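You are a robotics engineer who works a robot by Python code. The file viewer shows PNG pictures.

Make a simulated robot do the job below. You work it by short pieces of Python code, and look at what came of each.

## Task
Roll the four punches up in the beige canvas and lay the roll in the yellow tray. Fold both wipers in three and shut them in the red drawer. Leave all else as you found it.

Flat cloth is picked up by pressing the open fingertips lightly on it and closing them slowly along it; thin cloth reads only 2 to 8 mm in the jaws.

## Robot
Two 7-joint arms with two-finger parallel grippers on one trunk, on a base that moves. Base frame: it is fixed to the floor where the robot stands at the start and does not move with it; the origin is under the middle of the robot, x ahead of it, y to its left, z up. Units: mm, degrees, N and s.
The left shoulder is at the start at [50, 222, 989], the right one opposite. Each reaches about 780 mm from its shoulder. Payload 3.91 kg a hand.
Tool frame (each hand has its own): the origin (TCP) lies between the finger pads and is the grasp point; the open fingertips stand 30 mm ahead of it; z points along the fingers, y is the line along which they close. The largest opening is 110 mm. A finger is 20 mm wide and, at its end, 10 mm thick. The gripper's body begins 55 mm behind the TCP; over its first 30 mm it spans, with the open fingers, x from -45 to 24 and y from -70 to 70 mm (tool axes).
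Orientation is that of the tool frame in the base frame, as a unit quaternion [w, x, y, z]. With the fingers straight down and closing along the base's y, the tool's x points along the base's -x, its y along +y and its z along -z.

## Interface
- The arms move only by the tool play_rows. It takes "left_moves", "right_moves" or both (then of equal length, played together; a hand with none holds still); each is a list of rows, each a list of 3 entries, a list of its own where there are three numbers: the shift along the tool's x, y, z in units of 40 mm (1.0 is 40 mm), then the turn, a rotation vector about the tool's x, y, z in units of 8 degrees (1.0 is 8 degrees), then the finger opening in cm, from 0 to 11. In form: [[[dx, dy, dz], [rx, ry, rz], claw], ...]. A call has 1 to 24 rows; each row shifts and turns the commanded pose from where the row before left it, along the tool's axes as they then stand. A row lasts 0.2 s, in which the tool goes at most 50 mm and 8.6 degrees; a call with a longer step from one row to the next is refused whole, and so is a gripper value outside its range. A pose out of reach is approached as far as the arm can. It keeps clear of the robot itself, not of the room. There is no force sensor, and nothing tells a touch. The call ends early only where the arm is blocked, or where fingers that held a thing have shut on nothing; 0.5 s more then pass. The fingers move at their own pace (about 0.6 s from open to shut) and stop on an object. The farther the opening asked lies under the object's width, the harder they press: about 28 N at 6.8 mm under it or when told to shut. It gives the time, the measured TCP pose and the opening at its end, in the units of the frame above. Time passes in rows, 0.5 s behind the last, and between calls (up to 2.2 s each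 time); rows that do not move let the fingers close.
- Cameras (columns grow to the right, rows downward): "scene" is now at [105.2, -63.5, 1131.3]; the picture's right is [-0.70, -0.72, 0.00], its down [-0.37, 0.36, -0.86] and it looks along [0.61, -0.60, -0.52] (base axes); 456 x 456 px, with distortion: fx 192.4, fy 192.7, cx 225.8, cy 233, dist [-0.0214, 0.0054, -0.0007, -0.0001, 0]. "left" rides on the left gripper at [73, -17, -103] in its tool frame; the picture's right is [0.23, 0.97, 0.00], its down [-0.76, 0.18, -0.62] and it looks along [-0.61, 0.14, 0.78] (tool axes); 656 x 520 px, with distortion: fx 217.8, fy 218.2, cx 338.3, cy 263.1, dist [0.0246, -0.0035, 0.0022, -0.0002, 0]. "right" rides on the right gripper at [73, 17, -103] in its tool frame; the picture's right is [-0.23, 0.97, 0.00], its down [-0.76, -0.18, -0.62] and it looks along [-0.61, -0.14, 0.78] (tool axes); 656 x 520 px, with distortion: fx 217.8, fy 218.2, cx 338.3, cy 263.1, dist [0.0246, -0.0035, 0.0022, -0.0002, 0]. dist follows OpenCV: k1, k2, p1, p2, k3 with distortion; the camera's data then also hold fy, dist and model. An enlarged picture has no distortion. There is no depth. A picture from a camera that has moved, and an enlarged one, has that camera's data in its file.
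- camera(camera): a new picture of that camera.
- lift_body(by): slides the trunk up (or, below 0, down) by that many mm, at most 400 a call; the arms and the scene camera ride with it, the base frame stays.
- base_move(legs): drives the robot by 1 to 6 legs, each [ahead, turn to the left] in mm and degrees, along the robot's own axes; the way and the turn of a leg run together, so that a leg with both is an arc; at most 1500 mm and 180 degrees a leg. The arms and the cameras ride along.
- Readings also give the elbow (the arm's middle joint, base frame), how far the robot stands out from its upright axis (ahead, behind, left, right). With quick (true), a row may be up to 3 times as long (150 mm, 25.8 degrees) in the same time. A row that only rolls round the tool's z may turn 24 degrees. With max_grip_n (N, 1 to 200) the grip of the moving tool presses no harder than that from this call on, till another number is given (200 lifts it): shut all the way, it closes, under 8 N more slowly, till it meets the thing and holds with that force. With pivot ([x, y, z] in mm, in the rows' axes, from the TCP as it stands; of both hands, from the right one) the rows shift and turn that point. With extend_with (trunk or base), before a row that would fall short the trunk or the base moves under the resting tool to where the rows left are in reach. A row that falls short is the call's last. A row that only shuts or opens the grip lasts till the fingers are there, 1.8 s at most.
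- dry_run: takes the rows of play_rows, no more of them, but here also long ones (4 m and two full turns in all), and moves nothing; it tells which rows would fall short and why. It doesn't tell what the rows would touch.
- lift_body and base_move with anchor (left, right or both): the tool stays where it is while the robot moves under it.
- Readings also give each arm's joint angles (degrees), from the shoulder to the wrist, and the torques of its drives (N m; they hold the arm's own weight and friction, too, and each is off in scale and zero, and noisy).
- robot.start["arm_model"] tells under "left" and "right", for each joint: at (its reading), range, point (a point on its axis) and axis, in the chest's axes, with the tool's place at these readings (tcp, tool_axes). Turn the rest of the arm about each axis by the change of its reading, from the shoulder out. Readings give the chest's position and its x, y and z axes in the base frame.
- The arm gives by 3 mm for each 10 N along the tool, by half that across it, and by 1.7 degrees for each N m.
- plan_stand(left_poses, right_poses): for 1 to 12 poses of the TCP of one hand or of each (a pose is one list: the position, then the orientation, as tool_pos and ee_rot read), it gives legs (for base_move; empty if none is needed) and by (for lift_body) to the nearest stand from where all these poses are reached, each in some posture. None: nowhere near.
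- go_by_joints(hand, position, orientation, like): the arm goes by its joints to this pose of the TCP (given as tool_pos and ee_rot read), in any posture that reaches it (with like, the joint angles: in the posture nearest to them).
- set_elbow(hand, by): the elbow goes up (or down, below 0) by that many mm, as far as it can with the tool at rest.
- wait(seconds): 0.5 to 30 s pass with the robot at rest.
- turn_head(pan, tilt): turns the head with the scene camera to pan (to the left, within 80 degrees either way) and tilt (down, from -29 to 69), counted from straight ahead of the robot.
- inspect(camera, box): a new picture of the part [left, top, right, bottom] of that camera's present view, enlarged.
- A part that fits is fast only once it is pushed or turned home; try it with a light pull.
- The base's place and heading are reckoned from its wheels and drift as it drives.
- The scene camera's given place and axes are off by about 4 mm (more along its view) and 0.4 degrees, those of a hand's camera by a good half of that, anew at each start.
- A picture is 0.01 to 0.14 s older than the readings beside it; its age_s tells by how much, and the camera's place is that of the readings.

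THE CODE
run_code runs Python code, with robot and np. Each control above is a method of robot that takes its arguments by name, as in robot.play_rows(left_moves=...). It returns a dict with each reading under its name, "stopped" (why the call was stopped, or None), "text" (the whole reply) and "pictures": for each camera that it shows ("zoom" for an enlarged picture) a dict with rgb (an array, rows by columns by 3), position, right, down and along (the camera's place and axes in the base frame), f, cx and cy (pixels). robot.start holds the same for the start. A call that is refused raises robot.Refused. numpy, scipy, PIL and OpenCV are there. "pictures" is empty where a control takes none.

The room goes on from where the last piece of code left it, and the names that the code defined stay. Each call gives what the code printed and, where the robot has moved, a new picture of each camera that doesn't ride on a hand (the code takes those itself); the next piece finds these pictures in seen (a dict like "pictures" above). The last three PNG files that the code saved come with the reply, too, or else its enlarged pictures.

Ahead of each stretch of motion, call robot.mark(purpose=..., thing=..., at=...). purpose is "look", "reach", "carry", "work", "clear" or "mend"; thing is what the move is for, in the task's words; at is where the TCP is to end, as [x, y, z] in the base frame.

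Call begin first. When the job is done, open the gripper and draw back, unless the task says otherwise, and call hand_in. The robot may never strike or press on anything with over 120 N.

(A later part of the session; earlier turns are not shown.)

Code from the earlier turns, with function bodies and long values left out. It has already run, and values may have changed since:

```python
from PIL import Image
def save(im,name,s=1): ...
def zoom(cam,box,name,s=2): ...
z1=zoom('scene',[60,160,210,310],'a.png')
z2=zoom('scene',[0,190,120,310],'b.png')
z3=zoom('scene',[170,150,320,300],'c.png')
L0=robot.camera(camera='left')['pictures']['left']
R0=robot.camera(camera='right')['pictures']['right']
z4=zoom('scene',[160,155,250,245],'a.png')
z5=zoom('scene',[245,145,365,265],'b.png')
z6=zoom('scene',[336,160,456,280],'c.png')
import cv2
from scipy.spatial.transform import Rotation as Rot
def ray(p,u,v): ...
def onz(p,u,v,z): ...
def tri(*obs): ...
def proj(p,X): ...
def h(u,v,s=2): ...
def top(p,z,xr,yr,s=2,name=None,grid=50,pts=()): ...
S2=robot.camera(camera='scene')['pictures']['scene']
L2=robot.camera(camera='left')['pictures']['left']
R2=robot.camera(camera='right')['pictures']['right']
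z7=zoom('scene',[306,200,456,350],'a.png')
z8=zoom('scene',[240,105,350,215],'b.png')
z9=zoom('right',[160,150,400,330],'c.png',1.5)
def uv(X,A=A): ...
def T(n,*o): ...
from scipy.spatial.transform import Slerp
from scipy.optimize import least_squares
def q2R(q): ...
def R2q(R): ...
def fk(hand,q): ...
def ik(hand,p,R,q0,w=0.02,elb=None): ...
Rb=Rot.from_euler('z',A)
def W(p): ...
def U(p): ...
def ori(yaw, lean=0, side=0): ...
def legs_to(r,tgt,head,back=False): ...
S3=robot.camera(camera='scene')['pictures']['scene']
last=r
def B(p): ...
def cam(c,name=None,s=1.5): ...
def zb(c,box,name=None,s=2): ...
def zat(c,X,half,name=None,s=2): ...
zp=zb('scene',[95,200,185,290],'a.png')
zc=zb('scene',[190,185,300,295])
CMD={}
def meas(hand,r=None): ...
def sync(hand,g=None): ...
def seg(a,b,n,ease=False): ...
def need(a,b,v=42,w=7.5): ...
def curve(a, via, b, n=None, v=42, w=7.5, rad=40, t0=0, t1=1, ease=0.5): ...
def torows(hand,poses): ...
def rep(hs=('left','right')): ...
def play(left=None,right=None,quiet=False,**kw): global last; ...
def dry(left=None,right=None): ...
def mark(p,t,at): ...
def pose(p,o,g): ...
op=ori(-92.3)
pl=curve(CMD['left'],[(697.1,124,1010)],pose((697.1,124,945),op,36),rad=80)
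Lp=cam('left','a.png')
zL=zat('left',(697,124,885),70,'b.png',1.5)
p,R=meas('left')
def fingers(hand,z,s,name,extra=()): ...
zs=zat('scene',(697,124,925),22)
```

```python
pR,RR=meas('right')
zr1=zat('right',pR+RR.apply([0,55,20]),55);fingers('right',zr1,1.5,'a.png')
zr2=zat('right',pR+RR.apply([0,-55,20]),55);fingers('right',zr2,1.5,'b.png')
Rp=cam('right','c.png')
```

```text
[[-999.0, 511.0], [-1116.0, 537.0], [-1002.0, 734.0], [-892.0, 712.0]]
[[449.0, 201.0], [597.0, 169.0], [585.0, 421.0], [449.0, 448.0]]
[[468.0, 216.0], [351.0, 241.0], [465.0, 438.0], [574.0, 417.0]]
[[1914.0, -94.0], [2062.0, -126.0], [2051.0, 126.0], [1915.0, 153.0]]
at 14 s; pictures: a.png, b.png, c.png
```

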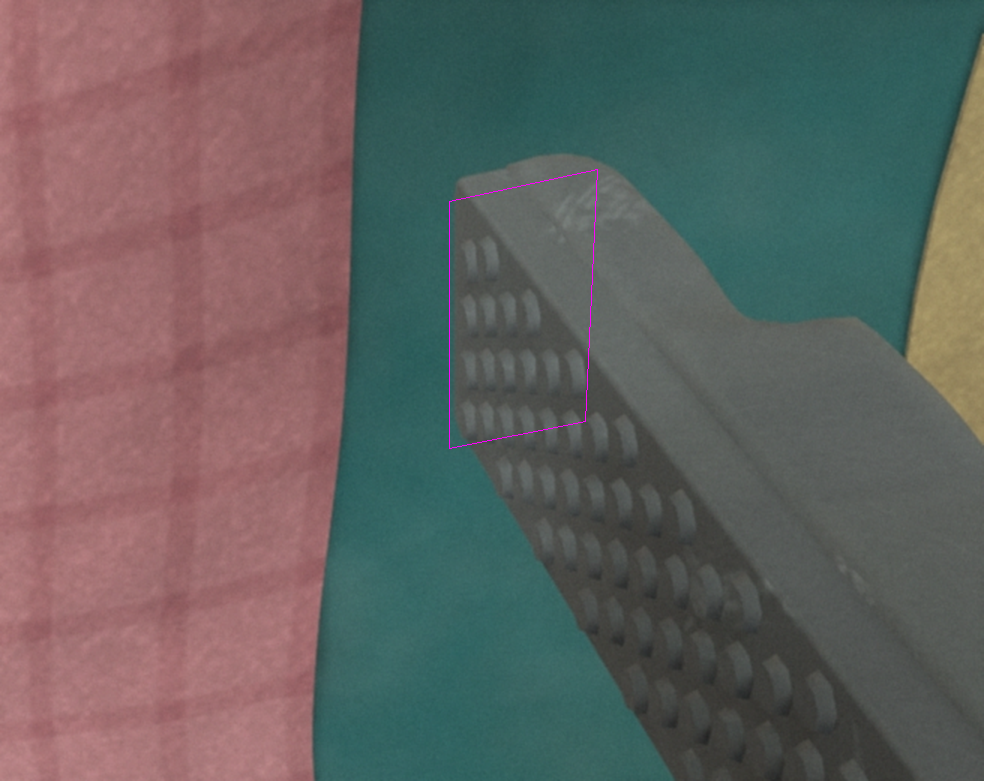

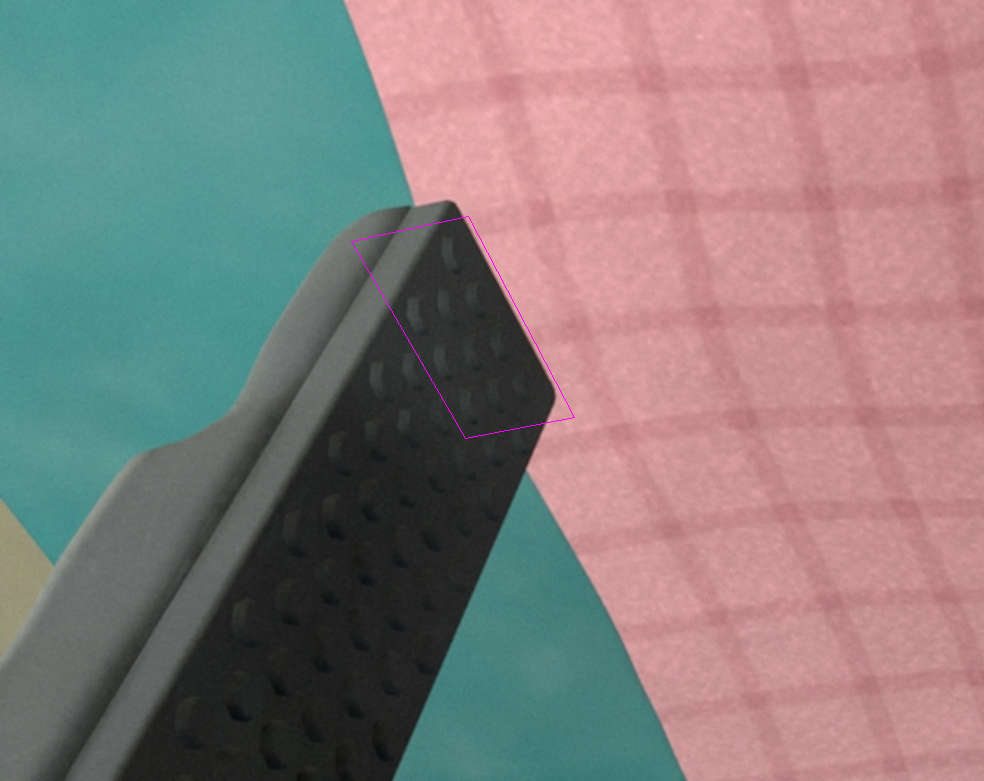

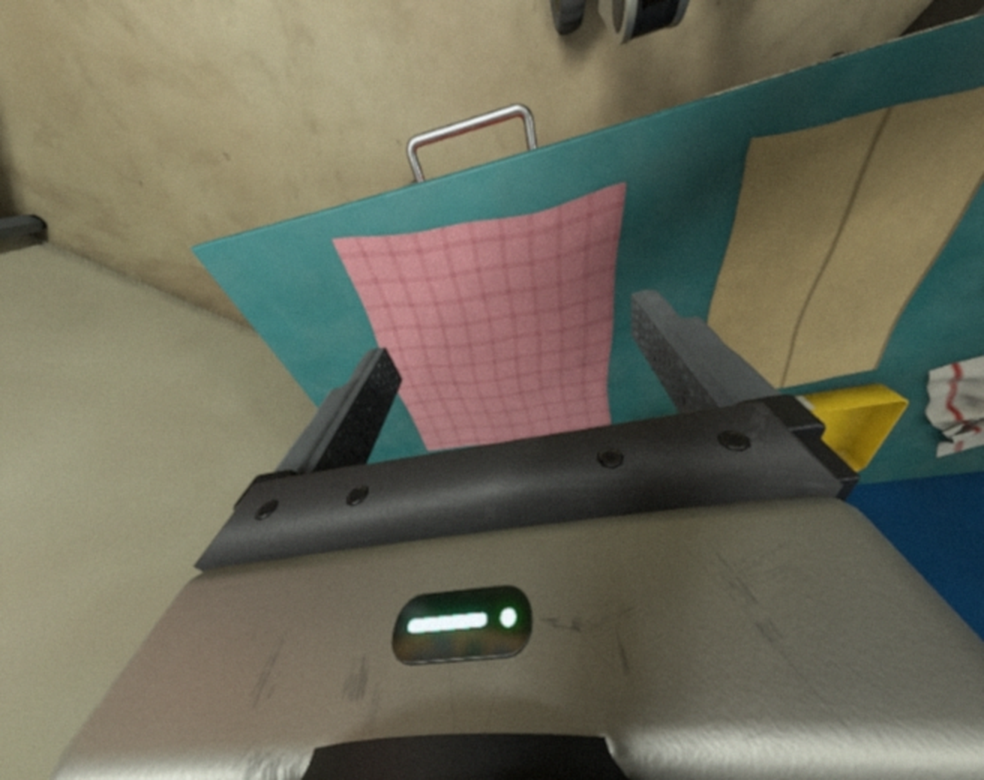

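```python
def corr(p,c,T=None):
    q=dict(p);M=np.stack([p['right'],p['down'],p['along']],1)
    pos=np.array(p['position'],float)+M@c[:3];M=M@Rot.from_rotvec(np.radians(c[3:])).as_matrix()
    if T is not None:
        Rz=Rot.from_euler('z',T[2],degrees=True).as_matrix();pos=Rz@pos+[T[0],T[1],0];M=Rz@M
    q['position']=pos;q['right'],q['down'],q['along']=M.T;return q
S3b=B(S3)
def tc(u,v): return (u,v)
# canvas corners in zc by snapping from the top view
def from_top(p,z,xr,yr,s,c,r): return tuple(proj(p,np.array([xr[1]-r/s,yr[1]-c/s,z])))
ft=lambda c,r: from_top(zc,858,(480,860),(-340,40),2.4,c,r)
b0={k:B(v) for k,v in dict(z1=z1,z2=z2,z3=z3,z4=z4,z5=z5,z6=z6,z7=z7,z8=z8,z9=z9,L0=L0,R0=R0,L2=L2,R2=R2,S2=S2).items()}
def o0(k,u,v):
    c={'L':'left','R':'right'}.get(k[0],'scene') if k!='z9' else 'right'
    return (c,0,b0[k],h(u,v,2 if c=='scene' else 1.5))
def o1(c,p,u,v): return (c,1,p,h(u,v,2 if c=='scene' else 1.5))
PTS={
'cnl':[o0('z5',119,669),o0('z1',236,668),o0('L0',496,344),o0('R0',920,475),o0('z8',108,866),o0('L2',499,265),('scene',1,zc,ft(181,834))],
'cnr':[o0('z5',851,709),o0('z1',801,457),o0('L0',164,241),o0('z7',132,96),o0('z9',961,404),o0('L2',312,196),('scene',1,zc,ft(720,839)),o1('right',Rp,749,139)],
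'cfl':[o0('z8',128,403),o0('z5',97,321),o0('L2',446,424),('scene',1,zc,ft(196,112)),o1('right',Rp,877,368)],
'cfr':[o0('z8',601,430),o0('z5',567,337),('scene',1,zc,ft(732,116))],
'csn':[o0('z8',418,881),o0('z5',481,683),('scene',1,zc,ft(458,829)),o1('right',Rp,889,108)],
'pnl':[o0('z7',345,101),o0('z9',748,438),o0('z3',310,440),o0('L2',202,162),o0('z6',509,599),o1('right',Rp,626,182),o1('scene',S3b,671,560)],
'pnr':[o0('z9',169,471),o1('right',Rp,333,239),o0('R0',197,518)],
't1':[o0('z4',722,637),o0('z2',378,604),o0('L0',569,412),o1('scene',zp,704,687),o1('left',Lp,917,167)],
't2':[o0('z4',739,540),o1('scene',zp,745,495),o1('left',Lp,807,135)],
't3':[o0('z4',761,461),o1('scene',zp,789,335),o1('left',Lp,694,90)],
't4':[o0('z2',397,353),o1('scene',zp,823,188),o1('left',Lp,565,42)],
'b1':[o0('z4',706,760),o0('z2',405,718),o0('L0',583,373),o1('scene',zp,696,835),o1('left',Lp,930,182)],
'b2':[o0('z2',427,361),o1('scene',zp,854,149),o1('left',Lp,482,28)],
'h4':[o0('z4',309,366),o1('scene',zp,285,172),o1('left',zL,376,735)],
}
pl_,Rl_=meas('left');pl0,Rl0=meas('left',robot.start)
KN=[(o1('scene',zs,572,446),pl_,Rl_,(10,-18)),(o1('scene',zs,426,443),pl_,Rl_,(-10,-18)),
(o1('left',zL,343,351),pl_,Rl_,(10,-18)),(o1('left',zL,748,439),pl_,Rl_,(10,18)),(o1('left',zL,681,614),pl_,Rl_,(-10,18)),
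(o1('right',zr1,456,178),pR,RR,(10,55)),(o1('right',zr1,456,425),pR,RR,(-10,55)),(o1('right',zr2,453,199),pR,RR,(10,-55)),(o1('right',zr2,557,397),pR,RR,(-10,-55)),
(o0('L0',385,288),pl0,Rl0,(10,-55)),(o0('L0',386,328),pl0,Rl0,(-10,-55)),(o0('L0',641,346),pl0,Rl0,(10,55)),(o0('L0',622,378),pl0,Rl0,(-10,55)),
(o0('z5',448,505),pl0,Rl0,(10,-55)),(o0('z5',421,470),pl0,Rl0,(-10,-55))]
names=list(PTS)
X0=np.array([tri(*[(p,*q) for c,s_,p,q in PTS[n]])[0] for n in names])
ci={'scene':0,'left':1,'right':2}
def resid(x,show=False):
    C=x[:18].reshape(3,6);T0=x[18:21];dw=x[21];zt=x[22];X=x[23:].reshape(-1,3);e=[]
    def er(ob,Xp,useT=True):
        c,s_,p,q=ob;pp=corr(p,C[ci[c]],T0 if (s_==0 and useT) else None);o,d=ray(pp,*q);v=Xp-o;return v-d*(v@d)
    for n,Xp in zip(names,X):
        r_=[er(ob,Xp) for ob in PTS[n]];e+=[a/0.8 for a in r_]
        if n[0] in 'cp': e.append([(Xp[2]-zt)/0.7])
        if show: print(n,Xp.round(1),[round(float(np.linalg.norm(a)),1) for a in r_])
    for ob,p,R,(tx,ty) in KN:
        a=er(ob,p+R.apply([tx,ty+np.sign(ty)*dw,30]),False);e.append(a/(0.7 if ob[0]=='scene' else 0.3))
        if show: print(ob[0],round(float(np.linalg.norm(a)),1),end='; ')
    e+= [C[0]/[3,3,5,.35,.35,.35],C[1]/[2,2,3,.25,.25,.25],C[2]/[2,2,3,.25,.25,.25],T0/[5,5,.5],[(dw-.8)/.7]]
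    return np.concatenate([np.ravel(a) for a in e])
s_=least_squares(resid,np.r_[np.zeros(21),.8,858,X0.ravel()],loss='soft_l1')
resid(s_.x,True);CAL=dict(zip(ci,s_.x[:18].reshape(3,6)));print();print({k:v.round(2) for k,v in CAL.items()},s_.x[18:23].round(2))
```

```text
cnl [516.9 -37.9 861. ] [0.1, 0.3, 0.6, 0.4, 0.8, 2.7, 0.9]
cnr [ 513.4 -260.3  861.2] [0.3, 0.2, 0.3, 0.2, 0.5, 1.2, 0.4, 0.6]
cfl [815.3 -45.4 861.2] [0.1, 0.4, 1.5, 0.7, 0.2]
cfr [ 812.9 -267.5  861.2] [0.3, 0.3, 0.0]
csn [ 518.7 -151.5  860.9] [0.1, 0.2, 0.6, 0.6]
pnl [ 519.8 -366.9  861.3] [0.5, 0.3, 1.0, 0.3, 0.5, 0.4, 1.8]
pnr [ 499.5 -669.5  861.3] [0.8, 0.8, 0.5]
t1 [547.8  36.  881.7] [0.2, 0.5, 0.5, 0.2, 0.3]
t2 [599.2  34.7 882.1] [0.2, 0.1, 0.1]
t3 [648.4  30.9 882. ] [0.4, 0.2, 0.3]
t4 [697.9  28.4 883. ] [0.4, 0.3, 0.4]
b1 [518.5  37.5 864.3] [0.4, 0.5, 0.5, 0.2, 0.4]
b2 [727.4  27.1 864.7] [0.3, 0.1, 0.3]
h4 [704.8 179.  883.3] [0.8, 0.6, 0.1]
scene 0.2; scene 0.7; left 0.6; left 0.4; left 0.5; right 0.1; right 0.1; right 0.2; right 0.2; left 1.0; left 0.8; left 2.1; left 0.9; scene 0.5; scene 0.4; 
{'scene': array([-0.12, -3.06,  2.31,  0.14,  0.24,  0.36]), 'left': array([-2.54,  1.17,  4.19, -0.2 ,  0.07,  0.03]), 'right': array([ 0.64,  1.75, -0.17,  0.05, -0.05, -0.11])} [-1.8000e-01 -7.1000e-01  5.0000e-02  1.0300e+00  8.6115e+02]
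at 14 s; pictures: none, as the robot has not moved
```

```python
def cam(c,name=None,s=1.5):
    p=corr(B(robot.camera(camera=c)['pictures'][c]),CAL[c])
    if name: save(p['rgb'],name,s)
    return p
def zb(c,box,name=None,s=2):
    z=corr(B(robot.inspect(camera=c,box=[int(round(b)) for b in box])['pictures']['zoom']),CAL[c])
    if name: save(z['rgb'],name,s)
    return z
PU=[(701.9,121.4,906.3),(652.3,124,905.5),(603.1,127.7,905.2),(551.7,129,904.9)]
def hold(hand,g,n=1): return [[CMD[hand][0],CMD[hand][1],g]]*n
oc=ori(-90)
def take_place(i,u,z,v=-141.5):
    g=PU[i]
    play(left=hold('left',0))
    w=last['left_width']
    if not 7<w<17: print('no punch');return
    mark('carry','punch',(u,v,z))
    a=[CMD['left'][0],CMD['left'][1],0]
    pl=curve(a,[(g[0],g[1],g[2]+55),(u,v,z+60)],pose((u,v,z+7),oc,0),rad=45,ease=0.8,t0=.2,t1=.8)
    pl+=seg(pl[-1],pose((u,v,z),oc,0),1)
    play(left=pl)
mark('reach','punch',PU[0])
play(left=curve(CMD['left'],[],pose(PU[0],op,36),n=3))
take_place(0,772,893.3)
zL=zat('left',(772,-150,870),130,'a.png',1.5)
zs=zat('scene',(772,-150,870),45,'b.png')
```

```text
left at [701.5 121.6 905.5] err [-0.4  0.2 -0.8] [-0.2  0.3 -0.2] w 36.0 q [100.4, 42.7, -122.8, 95.2, -83.6, 64.0, -43.5] tq [10.56, -0.29, 5.22, -0.29, 0.03, -0.03, 0.05] elb [ 517.  305. 1220.]
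t 14.8 chest [ 237.8 -105.  1189.2] stopped None
left at [701.5 121.7 905.1] err [-0.4  0.3 -1.2] [-0.2 -0.   0.3] w 15.6 q [100.5, 42.8, -122.9, 95.5, -84.0, 63.6, -42.8] tq [10.46, -0.74, 5.22, -0.54, 0.24, 0.07, -0.04] elb [ 517.  306. 1220.]
t 15.4 chest [ 237.8 -105.1 1189.2] stopped None
left at [ 771.9 -141.8  892.8] err [-0.1 -0.3 -0.5] [-0.2 -0.  -0.1] w 15.6 q [86.9, -7.7, -113.1, 43.8, -75.2, 72.1, -40.1] tq [15.15, 0.35, 3.95, -1.1, -0.02, -0.08, 0.01] elb [ 580.   58. 1166.]
t 18.5 chest [ 237.9 -105.2 1189.4] stopped None
at 18 s; pictures: scene, a.png, b.png
```

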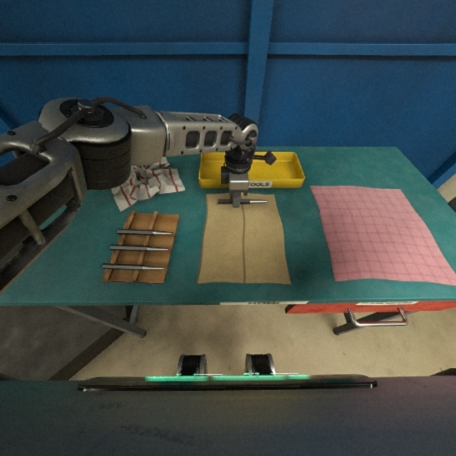

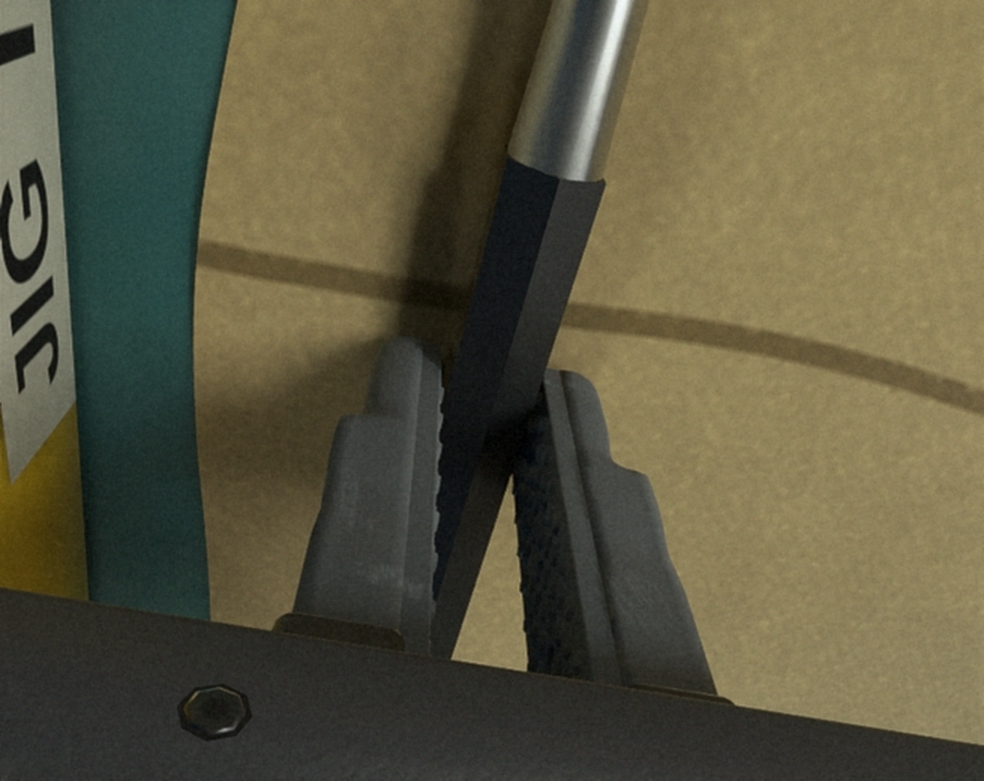

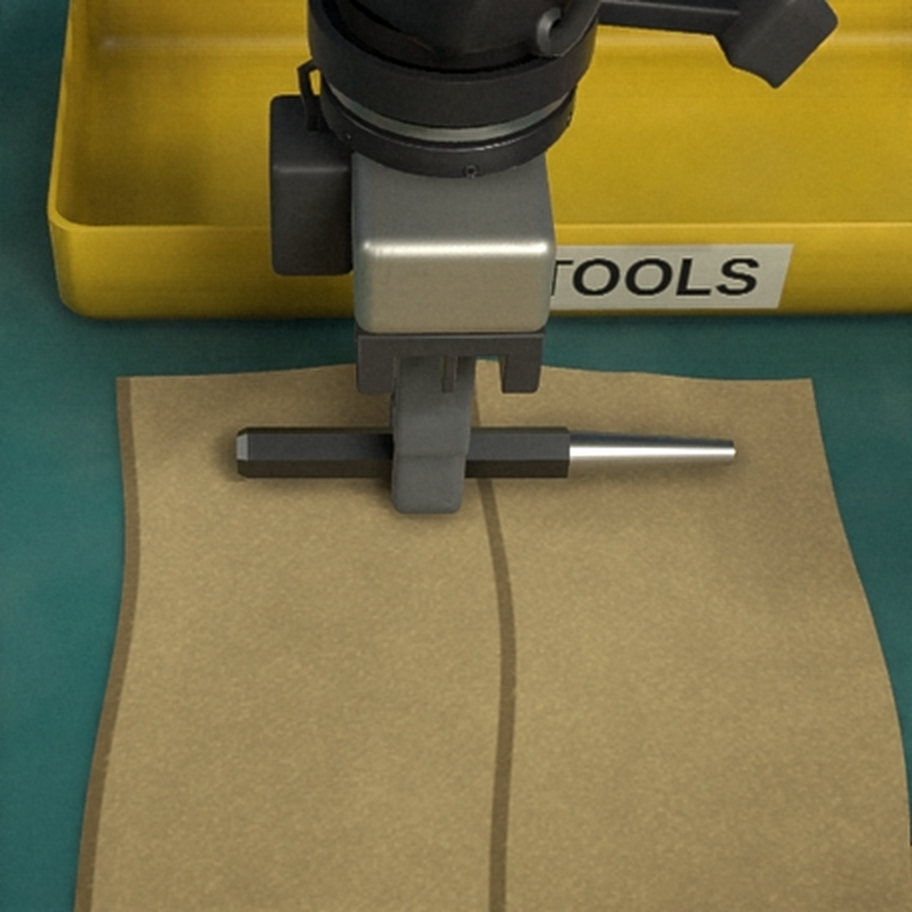

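```python
zcc=corr(zc,CAL['scene'])
print(tri((zL,*h(198,251,1.5)),(zcc,*ft(468,95))))
Lf=cam('left','a.png')
print(onz(zs,*h(735,451),869), onz(zs,*h(240,452),869))
```

```text
(array([ 822. , -158.3,  861.4]), [0.2, 0.2])
[ 773.16776642 -236.71797377  869.        ] [774.69392863 -85.74251521 869.        ]
at 18 s; pictures: a.png
```

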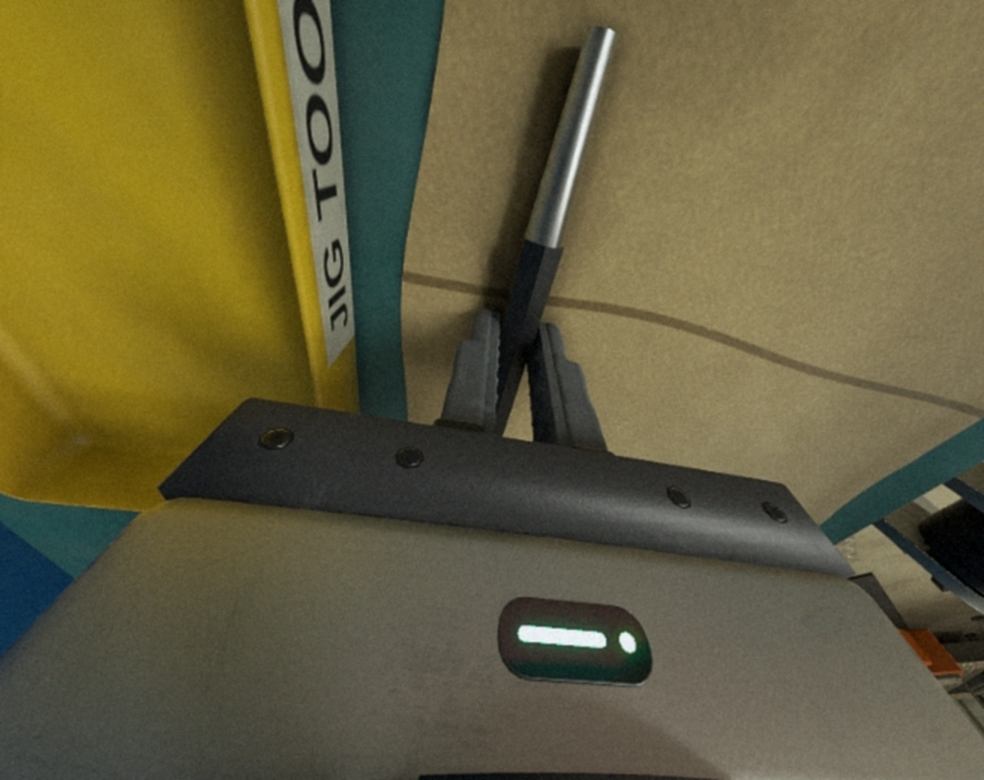

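```python
def release_next(i):
    p=CMD['left'][0].copy();w=last['left_width']+5.5
    mark('clear','punch',p+[0,0,50])
    g=PU[i]
    pl=hold('left',w,1)+seg([p,oc,w],[p+[0,0,12],oc,w],1)
    play(left=pl,quiet=True) if False else None
    mark('reach','punch',g)
    pl+=curve(pl[-1],[(p[0],p[1],p[2]+60),(g[0],g[1],g[2]+55)],pose(g,op,34),rad=45,ease=0.8,t0=.2,t1=.7)
    play(left=pl)
release_next(1)
zs=zat('scene',(772,-150,870),45,'a.png')
print(onz(zs,*h(735,451),869))
zL=zat('left',PU[1],110,'b.png',1.5)
```

```text
left at [651.8 123.8 904.1] err [-0.5 -0.2 -1.4] [-0.2 -0.1  0.1] w 33.7 q [102.8, 48.7, -125.3, 108.3, -89.7, 62.9, -35.2] tq [10.33, -0.16, 5.18, 0.21, 0.12, 0.08, -0.03] elb [ 495.  329. 1224.]
t 22.0 chest [ 237.7 -105.1 1189.4] stopped None
[ 773.11056373 -236.64585859  869.        ]
at 22 s; pictures: scene, a.png, b.png
```

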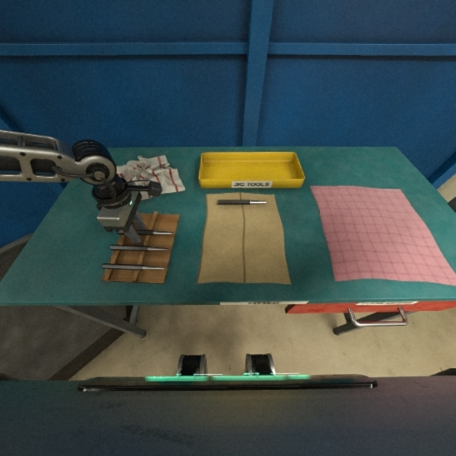

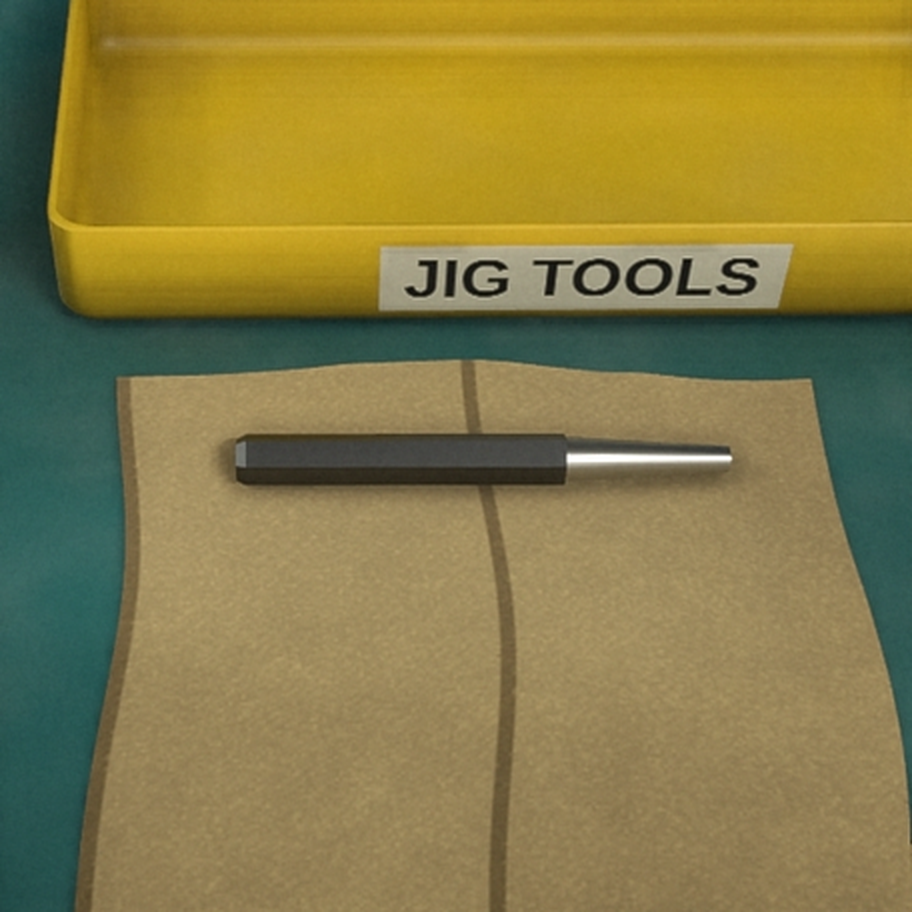

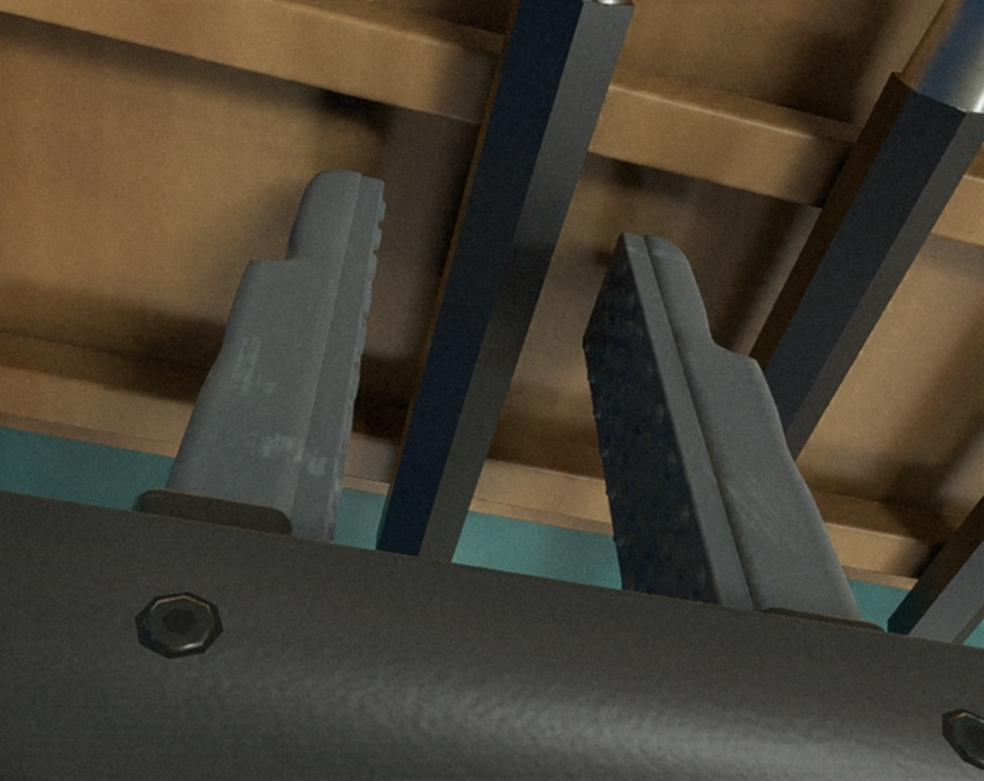

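```python
take_place(1,743.5,892.8,-140.5)
release_next(2)
zs=zat('scene',(742,-150,870),45,'a.png')
top(zs,869,(640,840),(-280,-30),3.6,'b.png',grid=20)
```

```text
left at [652.  124.2 904.2] err [-0.3  0.2 -1.3] [-0.2 -0.1  0.1] w 14.5 q [102.8, 48.8, -125.3, 108.3, -89.6, 62.9, -35.2] tq [10.07, -0.33, 5.4, 0.28, 0.1, 0.1, -0.04] elb [ 495.  330. 1224.]
t 22.5 chest [ 237.8 -105.1 1189.3] stopped None
left at [ 743.8 -140.5  891.7] err [ 0.3  0.  -1.1] [ 0.  -0.2  0.2] w 14.5 q [89.1, -3.1, -113.4, 57.1, -77.7, 70.0, -31.2] tq [14.0, 0.67, 4.48, -0.89, 0.05, 0.05, 0.0] elb [ 584.   81. 1176.]
t 25.5 chest [ 237.8 -105.2 1188.5] stopped None
left at [602.7 128.4 904.1] err [-0.4  0.7 -1.1] [-0.1  0.1  0.3] w 32.6 q [101.9, 55.9, -124.3, 119.8, -96.4, 65.5, -28.7] tq [8.6, -0.62, 4.76, 0.89, 0.12, 0.02, 0.02] elb [ 468.  354. 1215.]
t 29.3 chest [ 237.7 -105.1 1189.1] stopped None
at 29 s; pictures: scene, a.png, b.png
```

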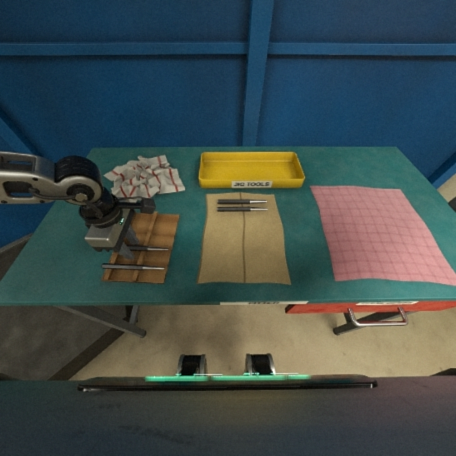

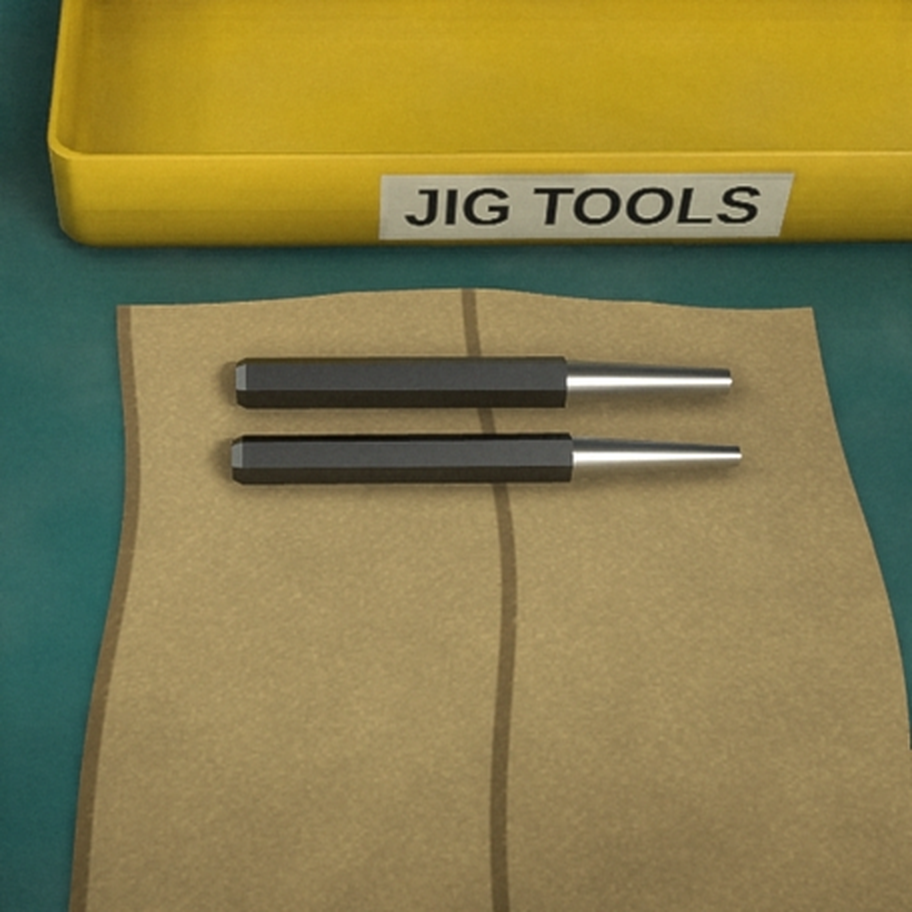

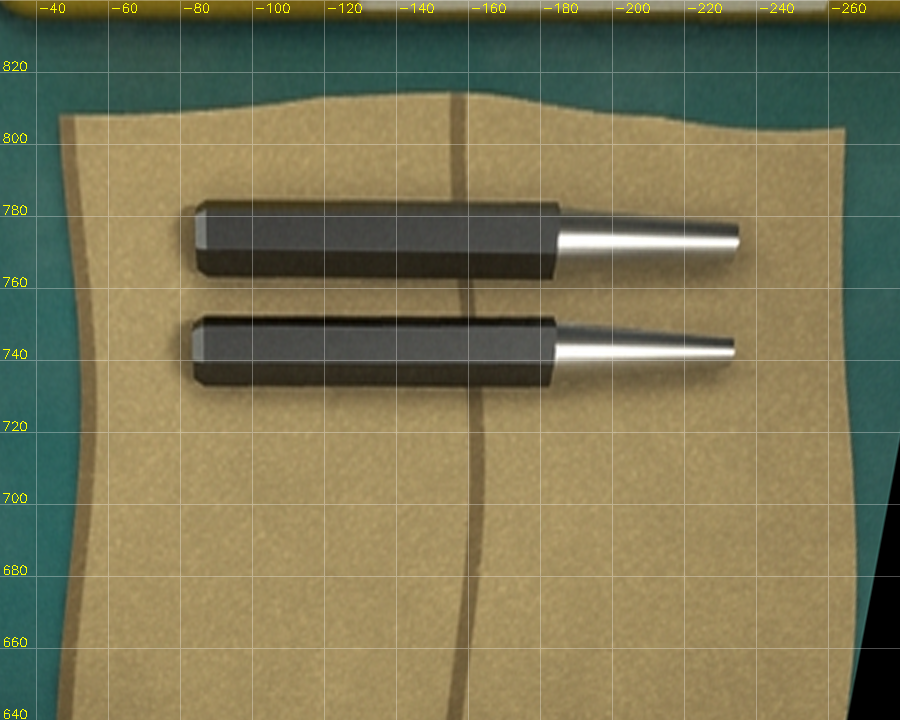

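```python
take_place(2,717,892.6,-141.5)
release_next(3)
take_place(3,692,892.4,-142)
zs=zat('scene',(735,-150,870),50,'a.png')
Lf=cam('left','b.png')
```

```text
left at [602.7 128.3 904.3] err [-0.4  0.6 -0.9] [-0.1  0.1  0.3] w 13.4 q [101.9, 55.9, -124.3, 119.8, -96.4, 65.6, -28.7] tq [7.96, -0.83, 4.96, 0.92, 0.14, 0.06, -0.03] elb [ 468.  354. 1215.]
t 29.8 chest [ 237.7 -105.1 1189.1] stopped None
left at [ 717.6 -141.   892.1] err [ 0.6  0.5 -0.5] [-0.2 -0.1 -0. ] w 13.4 q [89.8, 0.0, -112.3, 66.7, -81.0, 69.3, -24.8] tq [12.73, 0.09, 5.07, -0.65, -0.01, -0.05, -0.01] elb [ 586.   98. 1180.]
t 33.0 chest [ 237.8 -105.1 1188.5] stopped None
left at [551.9 129.  904. ] err [ 0.2 -0.  -0.9] [ 0.1 -0.1 -0.1] w 33.2 q [100.7, 62.1, -124.3, 130.9, -103.0, 68.2, -22.3] tq [6.44, -1.29, 4.62, 1.14, 0.16, -0.03, -0.03] elb [ 442.  372. 1206.]
t 37.3 chest [ 237.8 -105.1 1187.9] stopped None
left at [551.9 128.9 904. ] err [ 0.2 -0.1 -0.9] [ 0.  -0.  -0.1] w 12.4 q [100.7, 62.1, -124.3, 130.9, -103.0, 68.1, -22.3] tq [6.96, -0.13, 4.25, 1.54, 0.08, -0.02, 0.02] elb [ 442.  372. 1205.]
t 37.9 chest [ 237.7 -105.1 1187.9] stopped None
left at [ 693.  -141.7  892.6] err [1.  0.3 0.2] [-0.1  0.1 -0. ] w 12.4 q [88.9, 2.4, -109.8, 74.0, -85.4, 70.6, -18.8] tq [12.67, 0.06, 5.29, -0.14, 0.04, 0.04, 0.01] elb [ 586.  110. 1177.]
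t 41.2 chest [ 237.8 -105.2 1189.2] stopped None
at 41 s; pictures: scene, a.png, b.png
```

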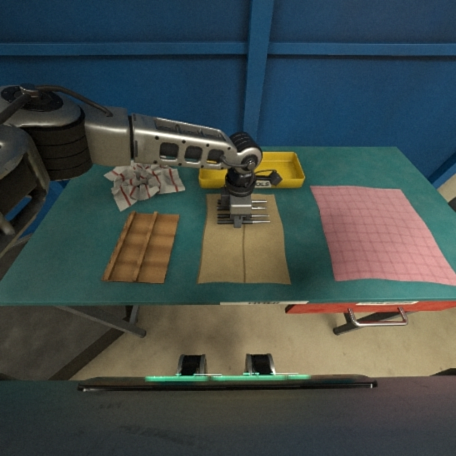

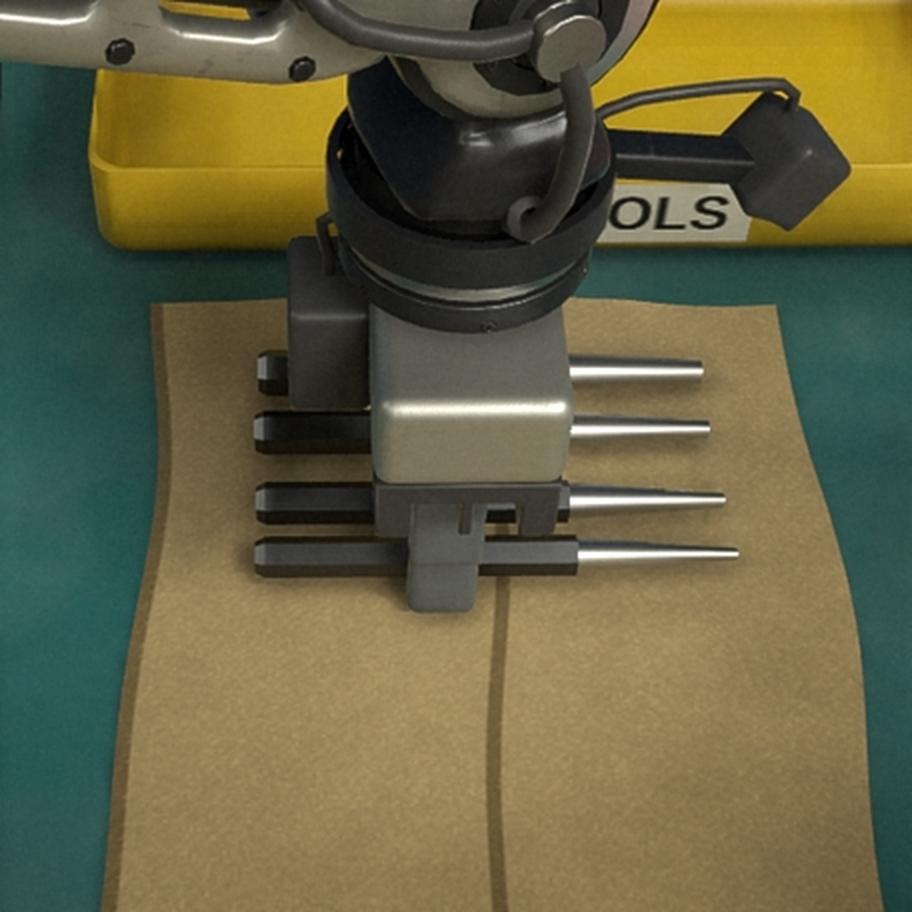

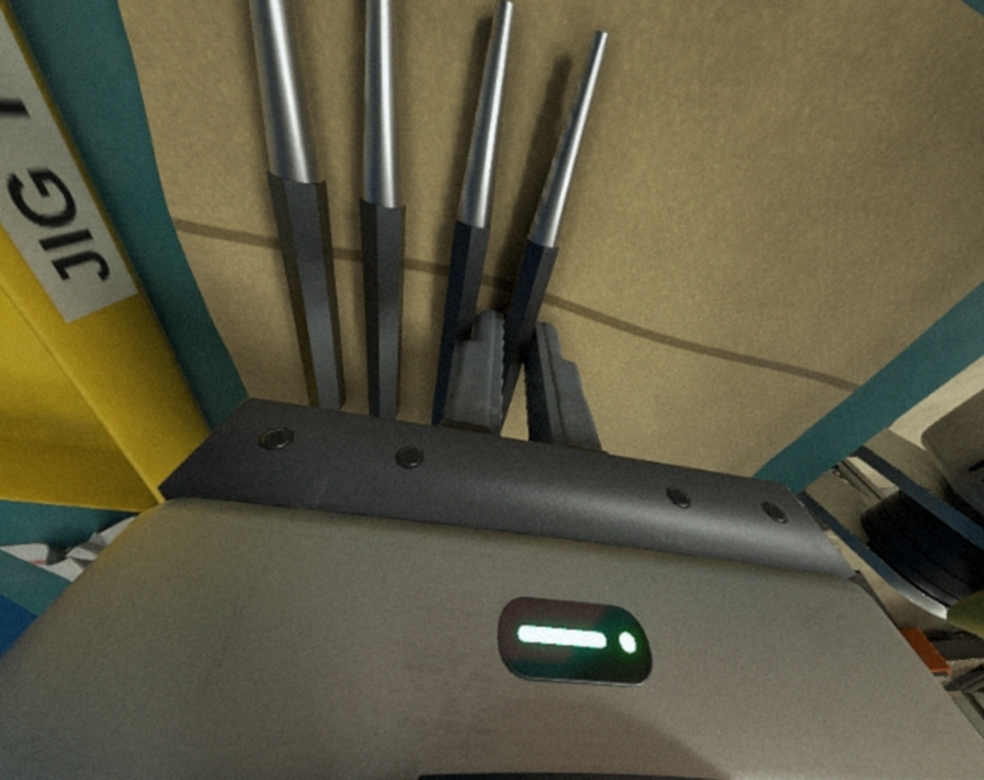

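```python
oL=lambda lean=0,side=0,dy=0: ori(0+dy,lean,side)
oR=lambda lean=0,side=0,dy=0: ori(180+dy,lean,side)
p=CMD['left'][0].copy();w=18
pl=hold('left',w,1)+seg([p,oc,w],[p+[0,0,12],oc,w],1)
pl+=curve(pl[-1],[(p[0],p[1],945),(803,-71.5,945)],pose((803,-71.5,899),oL(),38),n=16,rad=30,ease=0.5,t0=.12,t1=.9)
pr=curve(CMD['right'],[(780,-270,990)],pose((801,-242.3,899),oR(),38),n=18,rad=90)
dry(left=pl,right=pr)
for sp in (150,140,125):
    c=-157
    dry(left=[pl[-1],pose((803,c+sp/2,890),oL(),0),pose((770,c+sp/2,950),oL(20),0),pose((700,c+sp/2,920),oL(45),0)],right=[pr[-1],pose((801,c-sp/2,890),oR(),0),pose((770,c-sp/2,950),oR(20),0),pose((700,c-sp/2,920),oR(45),0)])
```

```text
18 rows: right hand would fall short: row 12, 13, 14, 15, 16, 17, 18 (row 12: joint 1, 2 at its end (1 is at the shoulder); short by 9.0 mm and 0.0 degrees; another posture of the arm reaches the last pose; with extend_with the robot looks for a place from which the rows are in reach)
4 rows: right hand would fall short: row 1, 2, 3, 4 (row 1: joint 1, 2 at its end (1 is at the shoulder); short by 121.0 mm and 0.0 degrees; another posture of the arm reaches the last pose; with extend_with the robot looks for a place from which the rows are in reach)
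4 rows: right hand would fall short: row 1, 2, 3, 4 (row 1: joint 1, 2 at its end (1 is at the shoulder); short by 121.0 mm and 0.0 degrees; another posture of the arm reaches the last pose; with extend_with the robot looks for a place from which the rows are in reach)
4 rows: right hand would fall short: row 1, 2, 3, 4 (row 1: joint 1, 2 at its end (1 is at the shoulder); short by 121.0 mm and 0.0 degrees; another posture of the arm reaches the last pose; with extend_with the robot looks for a place from which the rows are in reach)
at 41 s; pictures: scene
```

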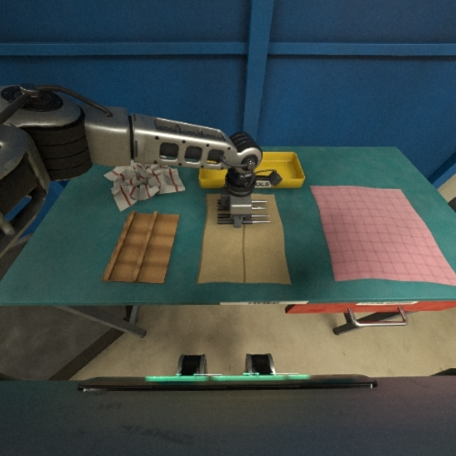

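```python
def chest(r=None):
    r=r or last
    return U(r['chest position']),Rb.inv()*Rot.from_matrix(np.array(r['chest axes']).T)
def ikb(hand,p,o,q0,**k):
    c,Rc=chest();return ik(hand,Rc.inv().apply(np.asarray(p,float)-c),Rc.inv()*o,q0,**k)
def fkb(hand,q):
    c,Rc=chest();P,M,pts=fk(hand,q);return c+Rc.apply(P),Rc*Rot.from_matrix(M),[c+Rc.apply(x) for x in pts]
print(fkb('left',last['left_joint angles'])[0],meas('left')[0])
q1=ikb('right',(790,-262,975),oR(),[88,20,-108,60,92,-72,45]);print(q1)
q0=np.array(last['right_joint angles'])
for t in np.linspace(0,1,11):
    P,R_,pts=fkb('right',q0+(q1[0]-q0)*t);print(P.round(),R_.apply([0,0,1]).round(2),pts[3].round())
```

```text
[ 692.963176   -141.94166503  892.61735477] [ 692.97490298 -141.73381331  892.6       ]
(array([  94.9,   24.9, -103.9,   68. ,   98.7,  -80.8,   41.6]), 0.0, array([ 327., -330.,   19.]))
[ 529. -486. 1132.] [ 0.  0. -1.] [ 264. -600. 1310.]
[ 550. -497. 1107.] [ 0.04  0.16 -0.99] [ 269. -616. 1264.]
[ 574. -496. 1078.] [ 0.05  0.3  -0.95] [ 287. -624. 1220.]
[ 602. -482. 1046.] [ 0.05  0.4  -0.91] [ 315. -624. 1182.]
[ 632. -456. 1017.] [ 0.02  0.47 -0.88] [ 351. -617. 1153.]
[ 661. -420.  993.] [-0.03  0.5  -0.86] [ 392. -601. 1135.]
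[ 689. -379.  974.] [-0.08  0.49 -0.87] [ 436. -579. 1128.]
[ 713. -339.  962.] [-0.12  0.43 -0.9 ] [ 478. -550. 1134.]
[ 737. -304.  957.] [-0.12  0.32 -0.94] [ 515. -516. 1150.]
[ 761. -278.  960.] [-0.09  0.17 -0.98] [ 544. -478. 1176.]
[ 790. -262.  975.] [-0.  0. -1.] [ 564. -436. 1208.]
at 41 s; pictures: none, as the robot has not moved
```

```python
mark('reach','beige canvas',(803,-71.5,899))
play(left=pl)
def goj(hand,p,o,like):
    global last
    last=robot.go_by_joints(hand=hand,position=[float(x) for x in W(p)],orientation=R2q(Rb*o),like=[float(x) for x in like])
    CMD[hand]=[np.array(p,float),o,CMD[hand][2]];rep([hand])
mark('reach','beige canvas',(801,-242,899))
goj('right',(790,-262,975),oR(),q1[0])
pr=curve(CMD['right'],[],pose((801,-242.3,899),oR(),38),n=4)
for sp in (160,150,140,125):
    c=-157
    dry(left=[CMD['left'],pose((803,c+sp/2,890),oL(),0),pose((770,c+sp/2,950),oL(20),0),pose((700,c+sp/2,920),oL(45),0)],right=[pr[-1],pose((801,c-sp/2,890),oR(),0),pose((770,c-sp/2,950),oR(20),0),pose((700,c-sp/2,920),oR(45),0)])
zL=cam('left','a.png');zR=cam('right','b.png')
```

```text
Traceback (most recent call last):
  File "code27", line 2, in <module>
    play(left=pl)
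    ~~~~^^^^^^^^^
  File "code15", line 53, in play
    last=robot.play_rows(**args,**kw)
Refused: row 9 steps farther than a row can; nothing moved
at 41 s; pictures: scene
```

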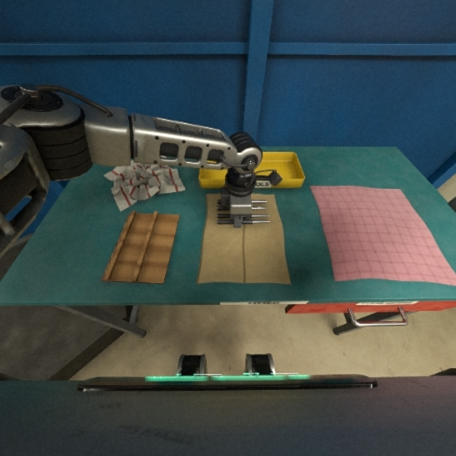

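```python
p=CMD['left'][0].copy();w=18
pl=hold('left',w,1)+seg([p,oc,w],[p+[0,0,14],oc,w],1)
pl+=curve(pl[-1],[(p[0],p[1],945),(803,-71.5,945)],pose((803,-71.5,899),oL(),38),n=15,rad=30,ease=0.2,t0=.08,t1=.95)
print(max(np.linalg.norm(r_[1])*8 for r_ in torows('left',pl)))
mark('reach','beige canvas',(803,-71.5,899))
play(left=pl)
def goj(hand,p,o,like):
    global last
    last=robot.go_by_joints(hand=hand,position=[float(x) for x in W(p)],orientation=R2q(Rb*o),like=[float(x) for x in like])
    CMD[hand]=[np.array(p,float),o,CMD[hand][2]];rep([hand])
mark('reach','beige canvas',(801,-242,899))
goj('right',(790,-262,975),oR(),q1[0])
pr=curve(CMD['right'],[],pose((801,-242.3,899),oR(),38),n=4)
for sp in (160,150,140,125):
    c=-157
    dry(left=[CMD['left'],pose((803,c+sp/2,890),oL(),0),pose((770,c+sp/2,950),oL(20),0),pose((700,c+sp/2,920),oL(45),0)],right=[pr[-1],pose((801,c-sp/2,890),oR(),0),pose((770,c-sp/2,950),oR(20),0),pose((700,c-sp/2,920),oR(45),0)])
zL=cam('left','a.png');zR=cam('right','b.png')
```

```text
7.583141762452104
left at [803.9 -70.4 899.2] err [0.9 1.1 0.2] [-0.1  0.2 -0. ] w 38.4 q [87.1, 0.8, -110.8, 44.1, -76.6, 73.6, 42.0] tq [15.11, 0.61, 4.02, -0.67, 0.05, 0.03, -0.04] elb [ 586.  102. 1167.]
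t 45.2 chest [ 237.7 -105.1 1189. ] stopped None
right at [ 790.  -261.7  975. ] err [0.  0.3 0. ] [-0.   0.1  0.1] w 110.0 q [92.1, 25.3, -99.2, 67.8, 95.0, -83.1, 41.8] tq [15.83, 0.26, 5.24, -0.11, 0.06, 0.1, -0.03] elb [ 564. -438. 1198.]
t 48.7 chest [ 237.8 -105.2 1191.1] stopped None
4 rows: every row is in reach
4 rows: every row is in reach
4 rows: every row is in reach
4 rows: every row is in reach
at 49 s; pictures: scene, a.png, b.png
```

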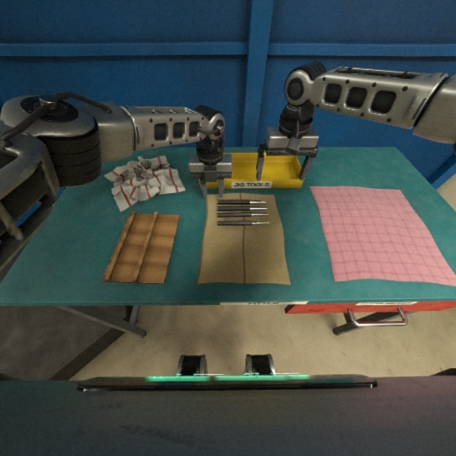

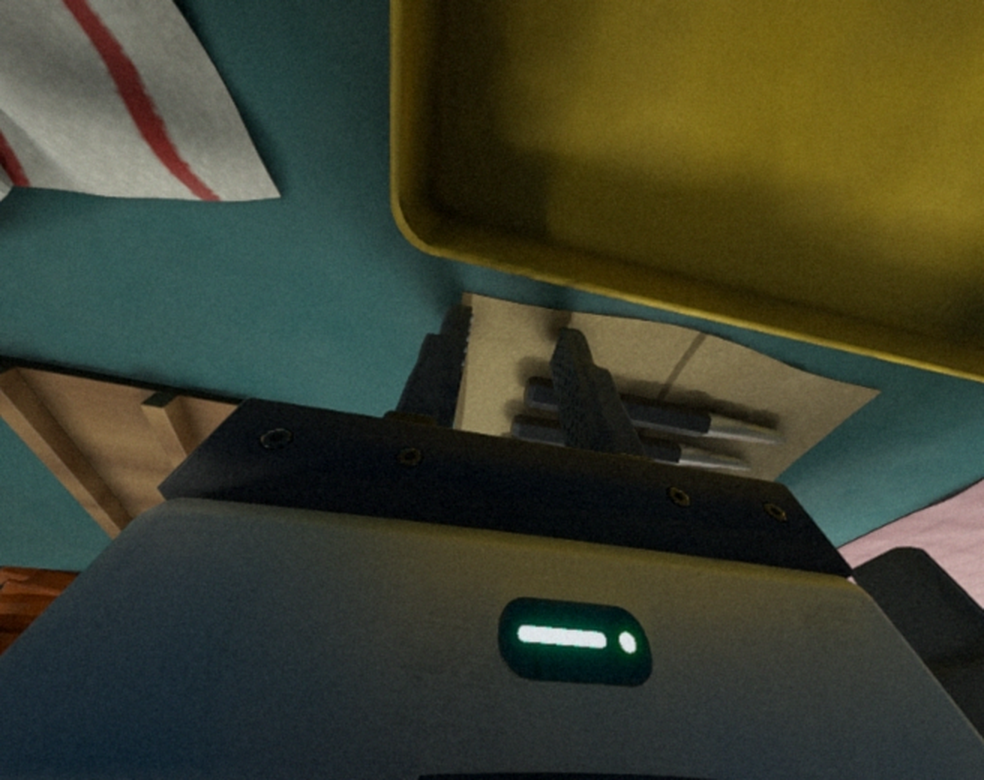

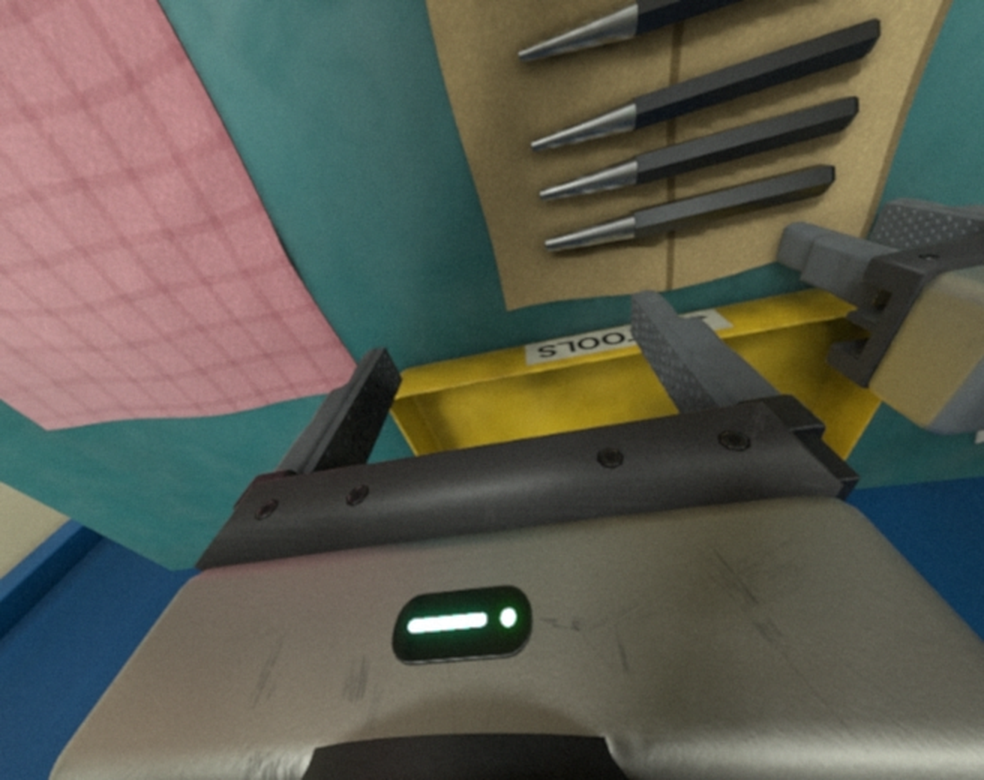

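```python
zs=zat('scene',(803,-71,920),30)
p,R=meas('left')
fingers('left',zs,2,'a.png',extra=[p+R.apply([-24,y,z]) for y in (-70,-60,-50,50,60,70) for z in (-55,-85,-110)])
zs2=zat('scene',(760,-157,870),50)
top(zs2,861.2,(640,840),(-290,-30),3.6,'b.png',grid=20)
```

```text
[[382.0, 612.0], [335.0, 613.0], [329.0, 680.0], [378.0, 680.0]]
[[564.0, 611.0], [611.0, 610.0], [611.0, 677.0], [563.0, 678.0]]
at 49 s; pictures: a.png, b.png
```

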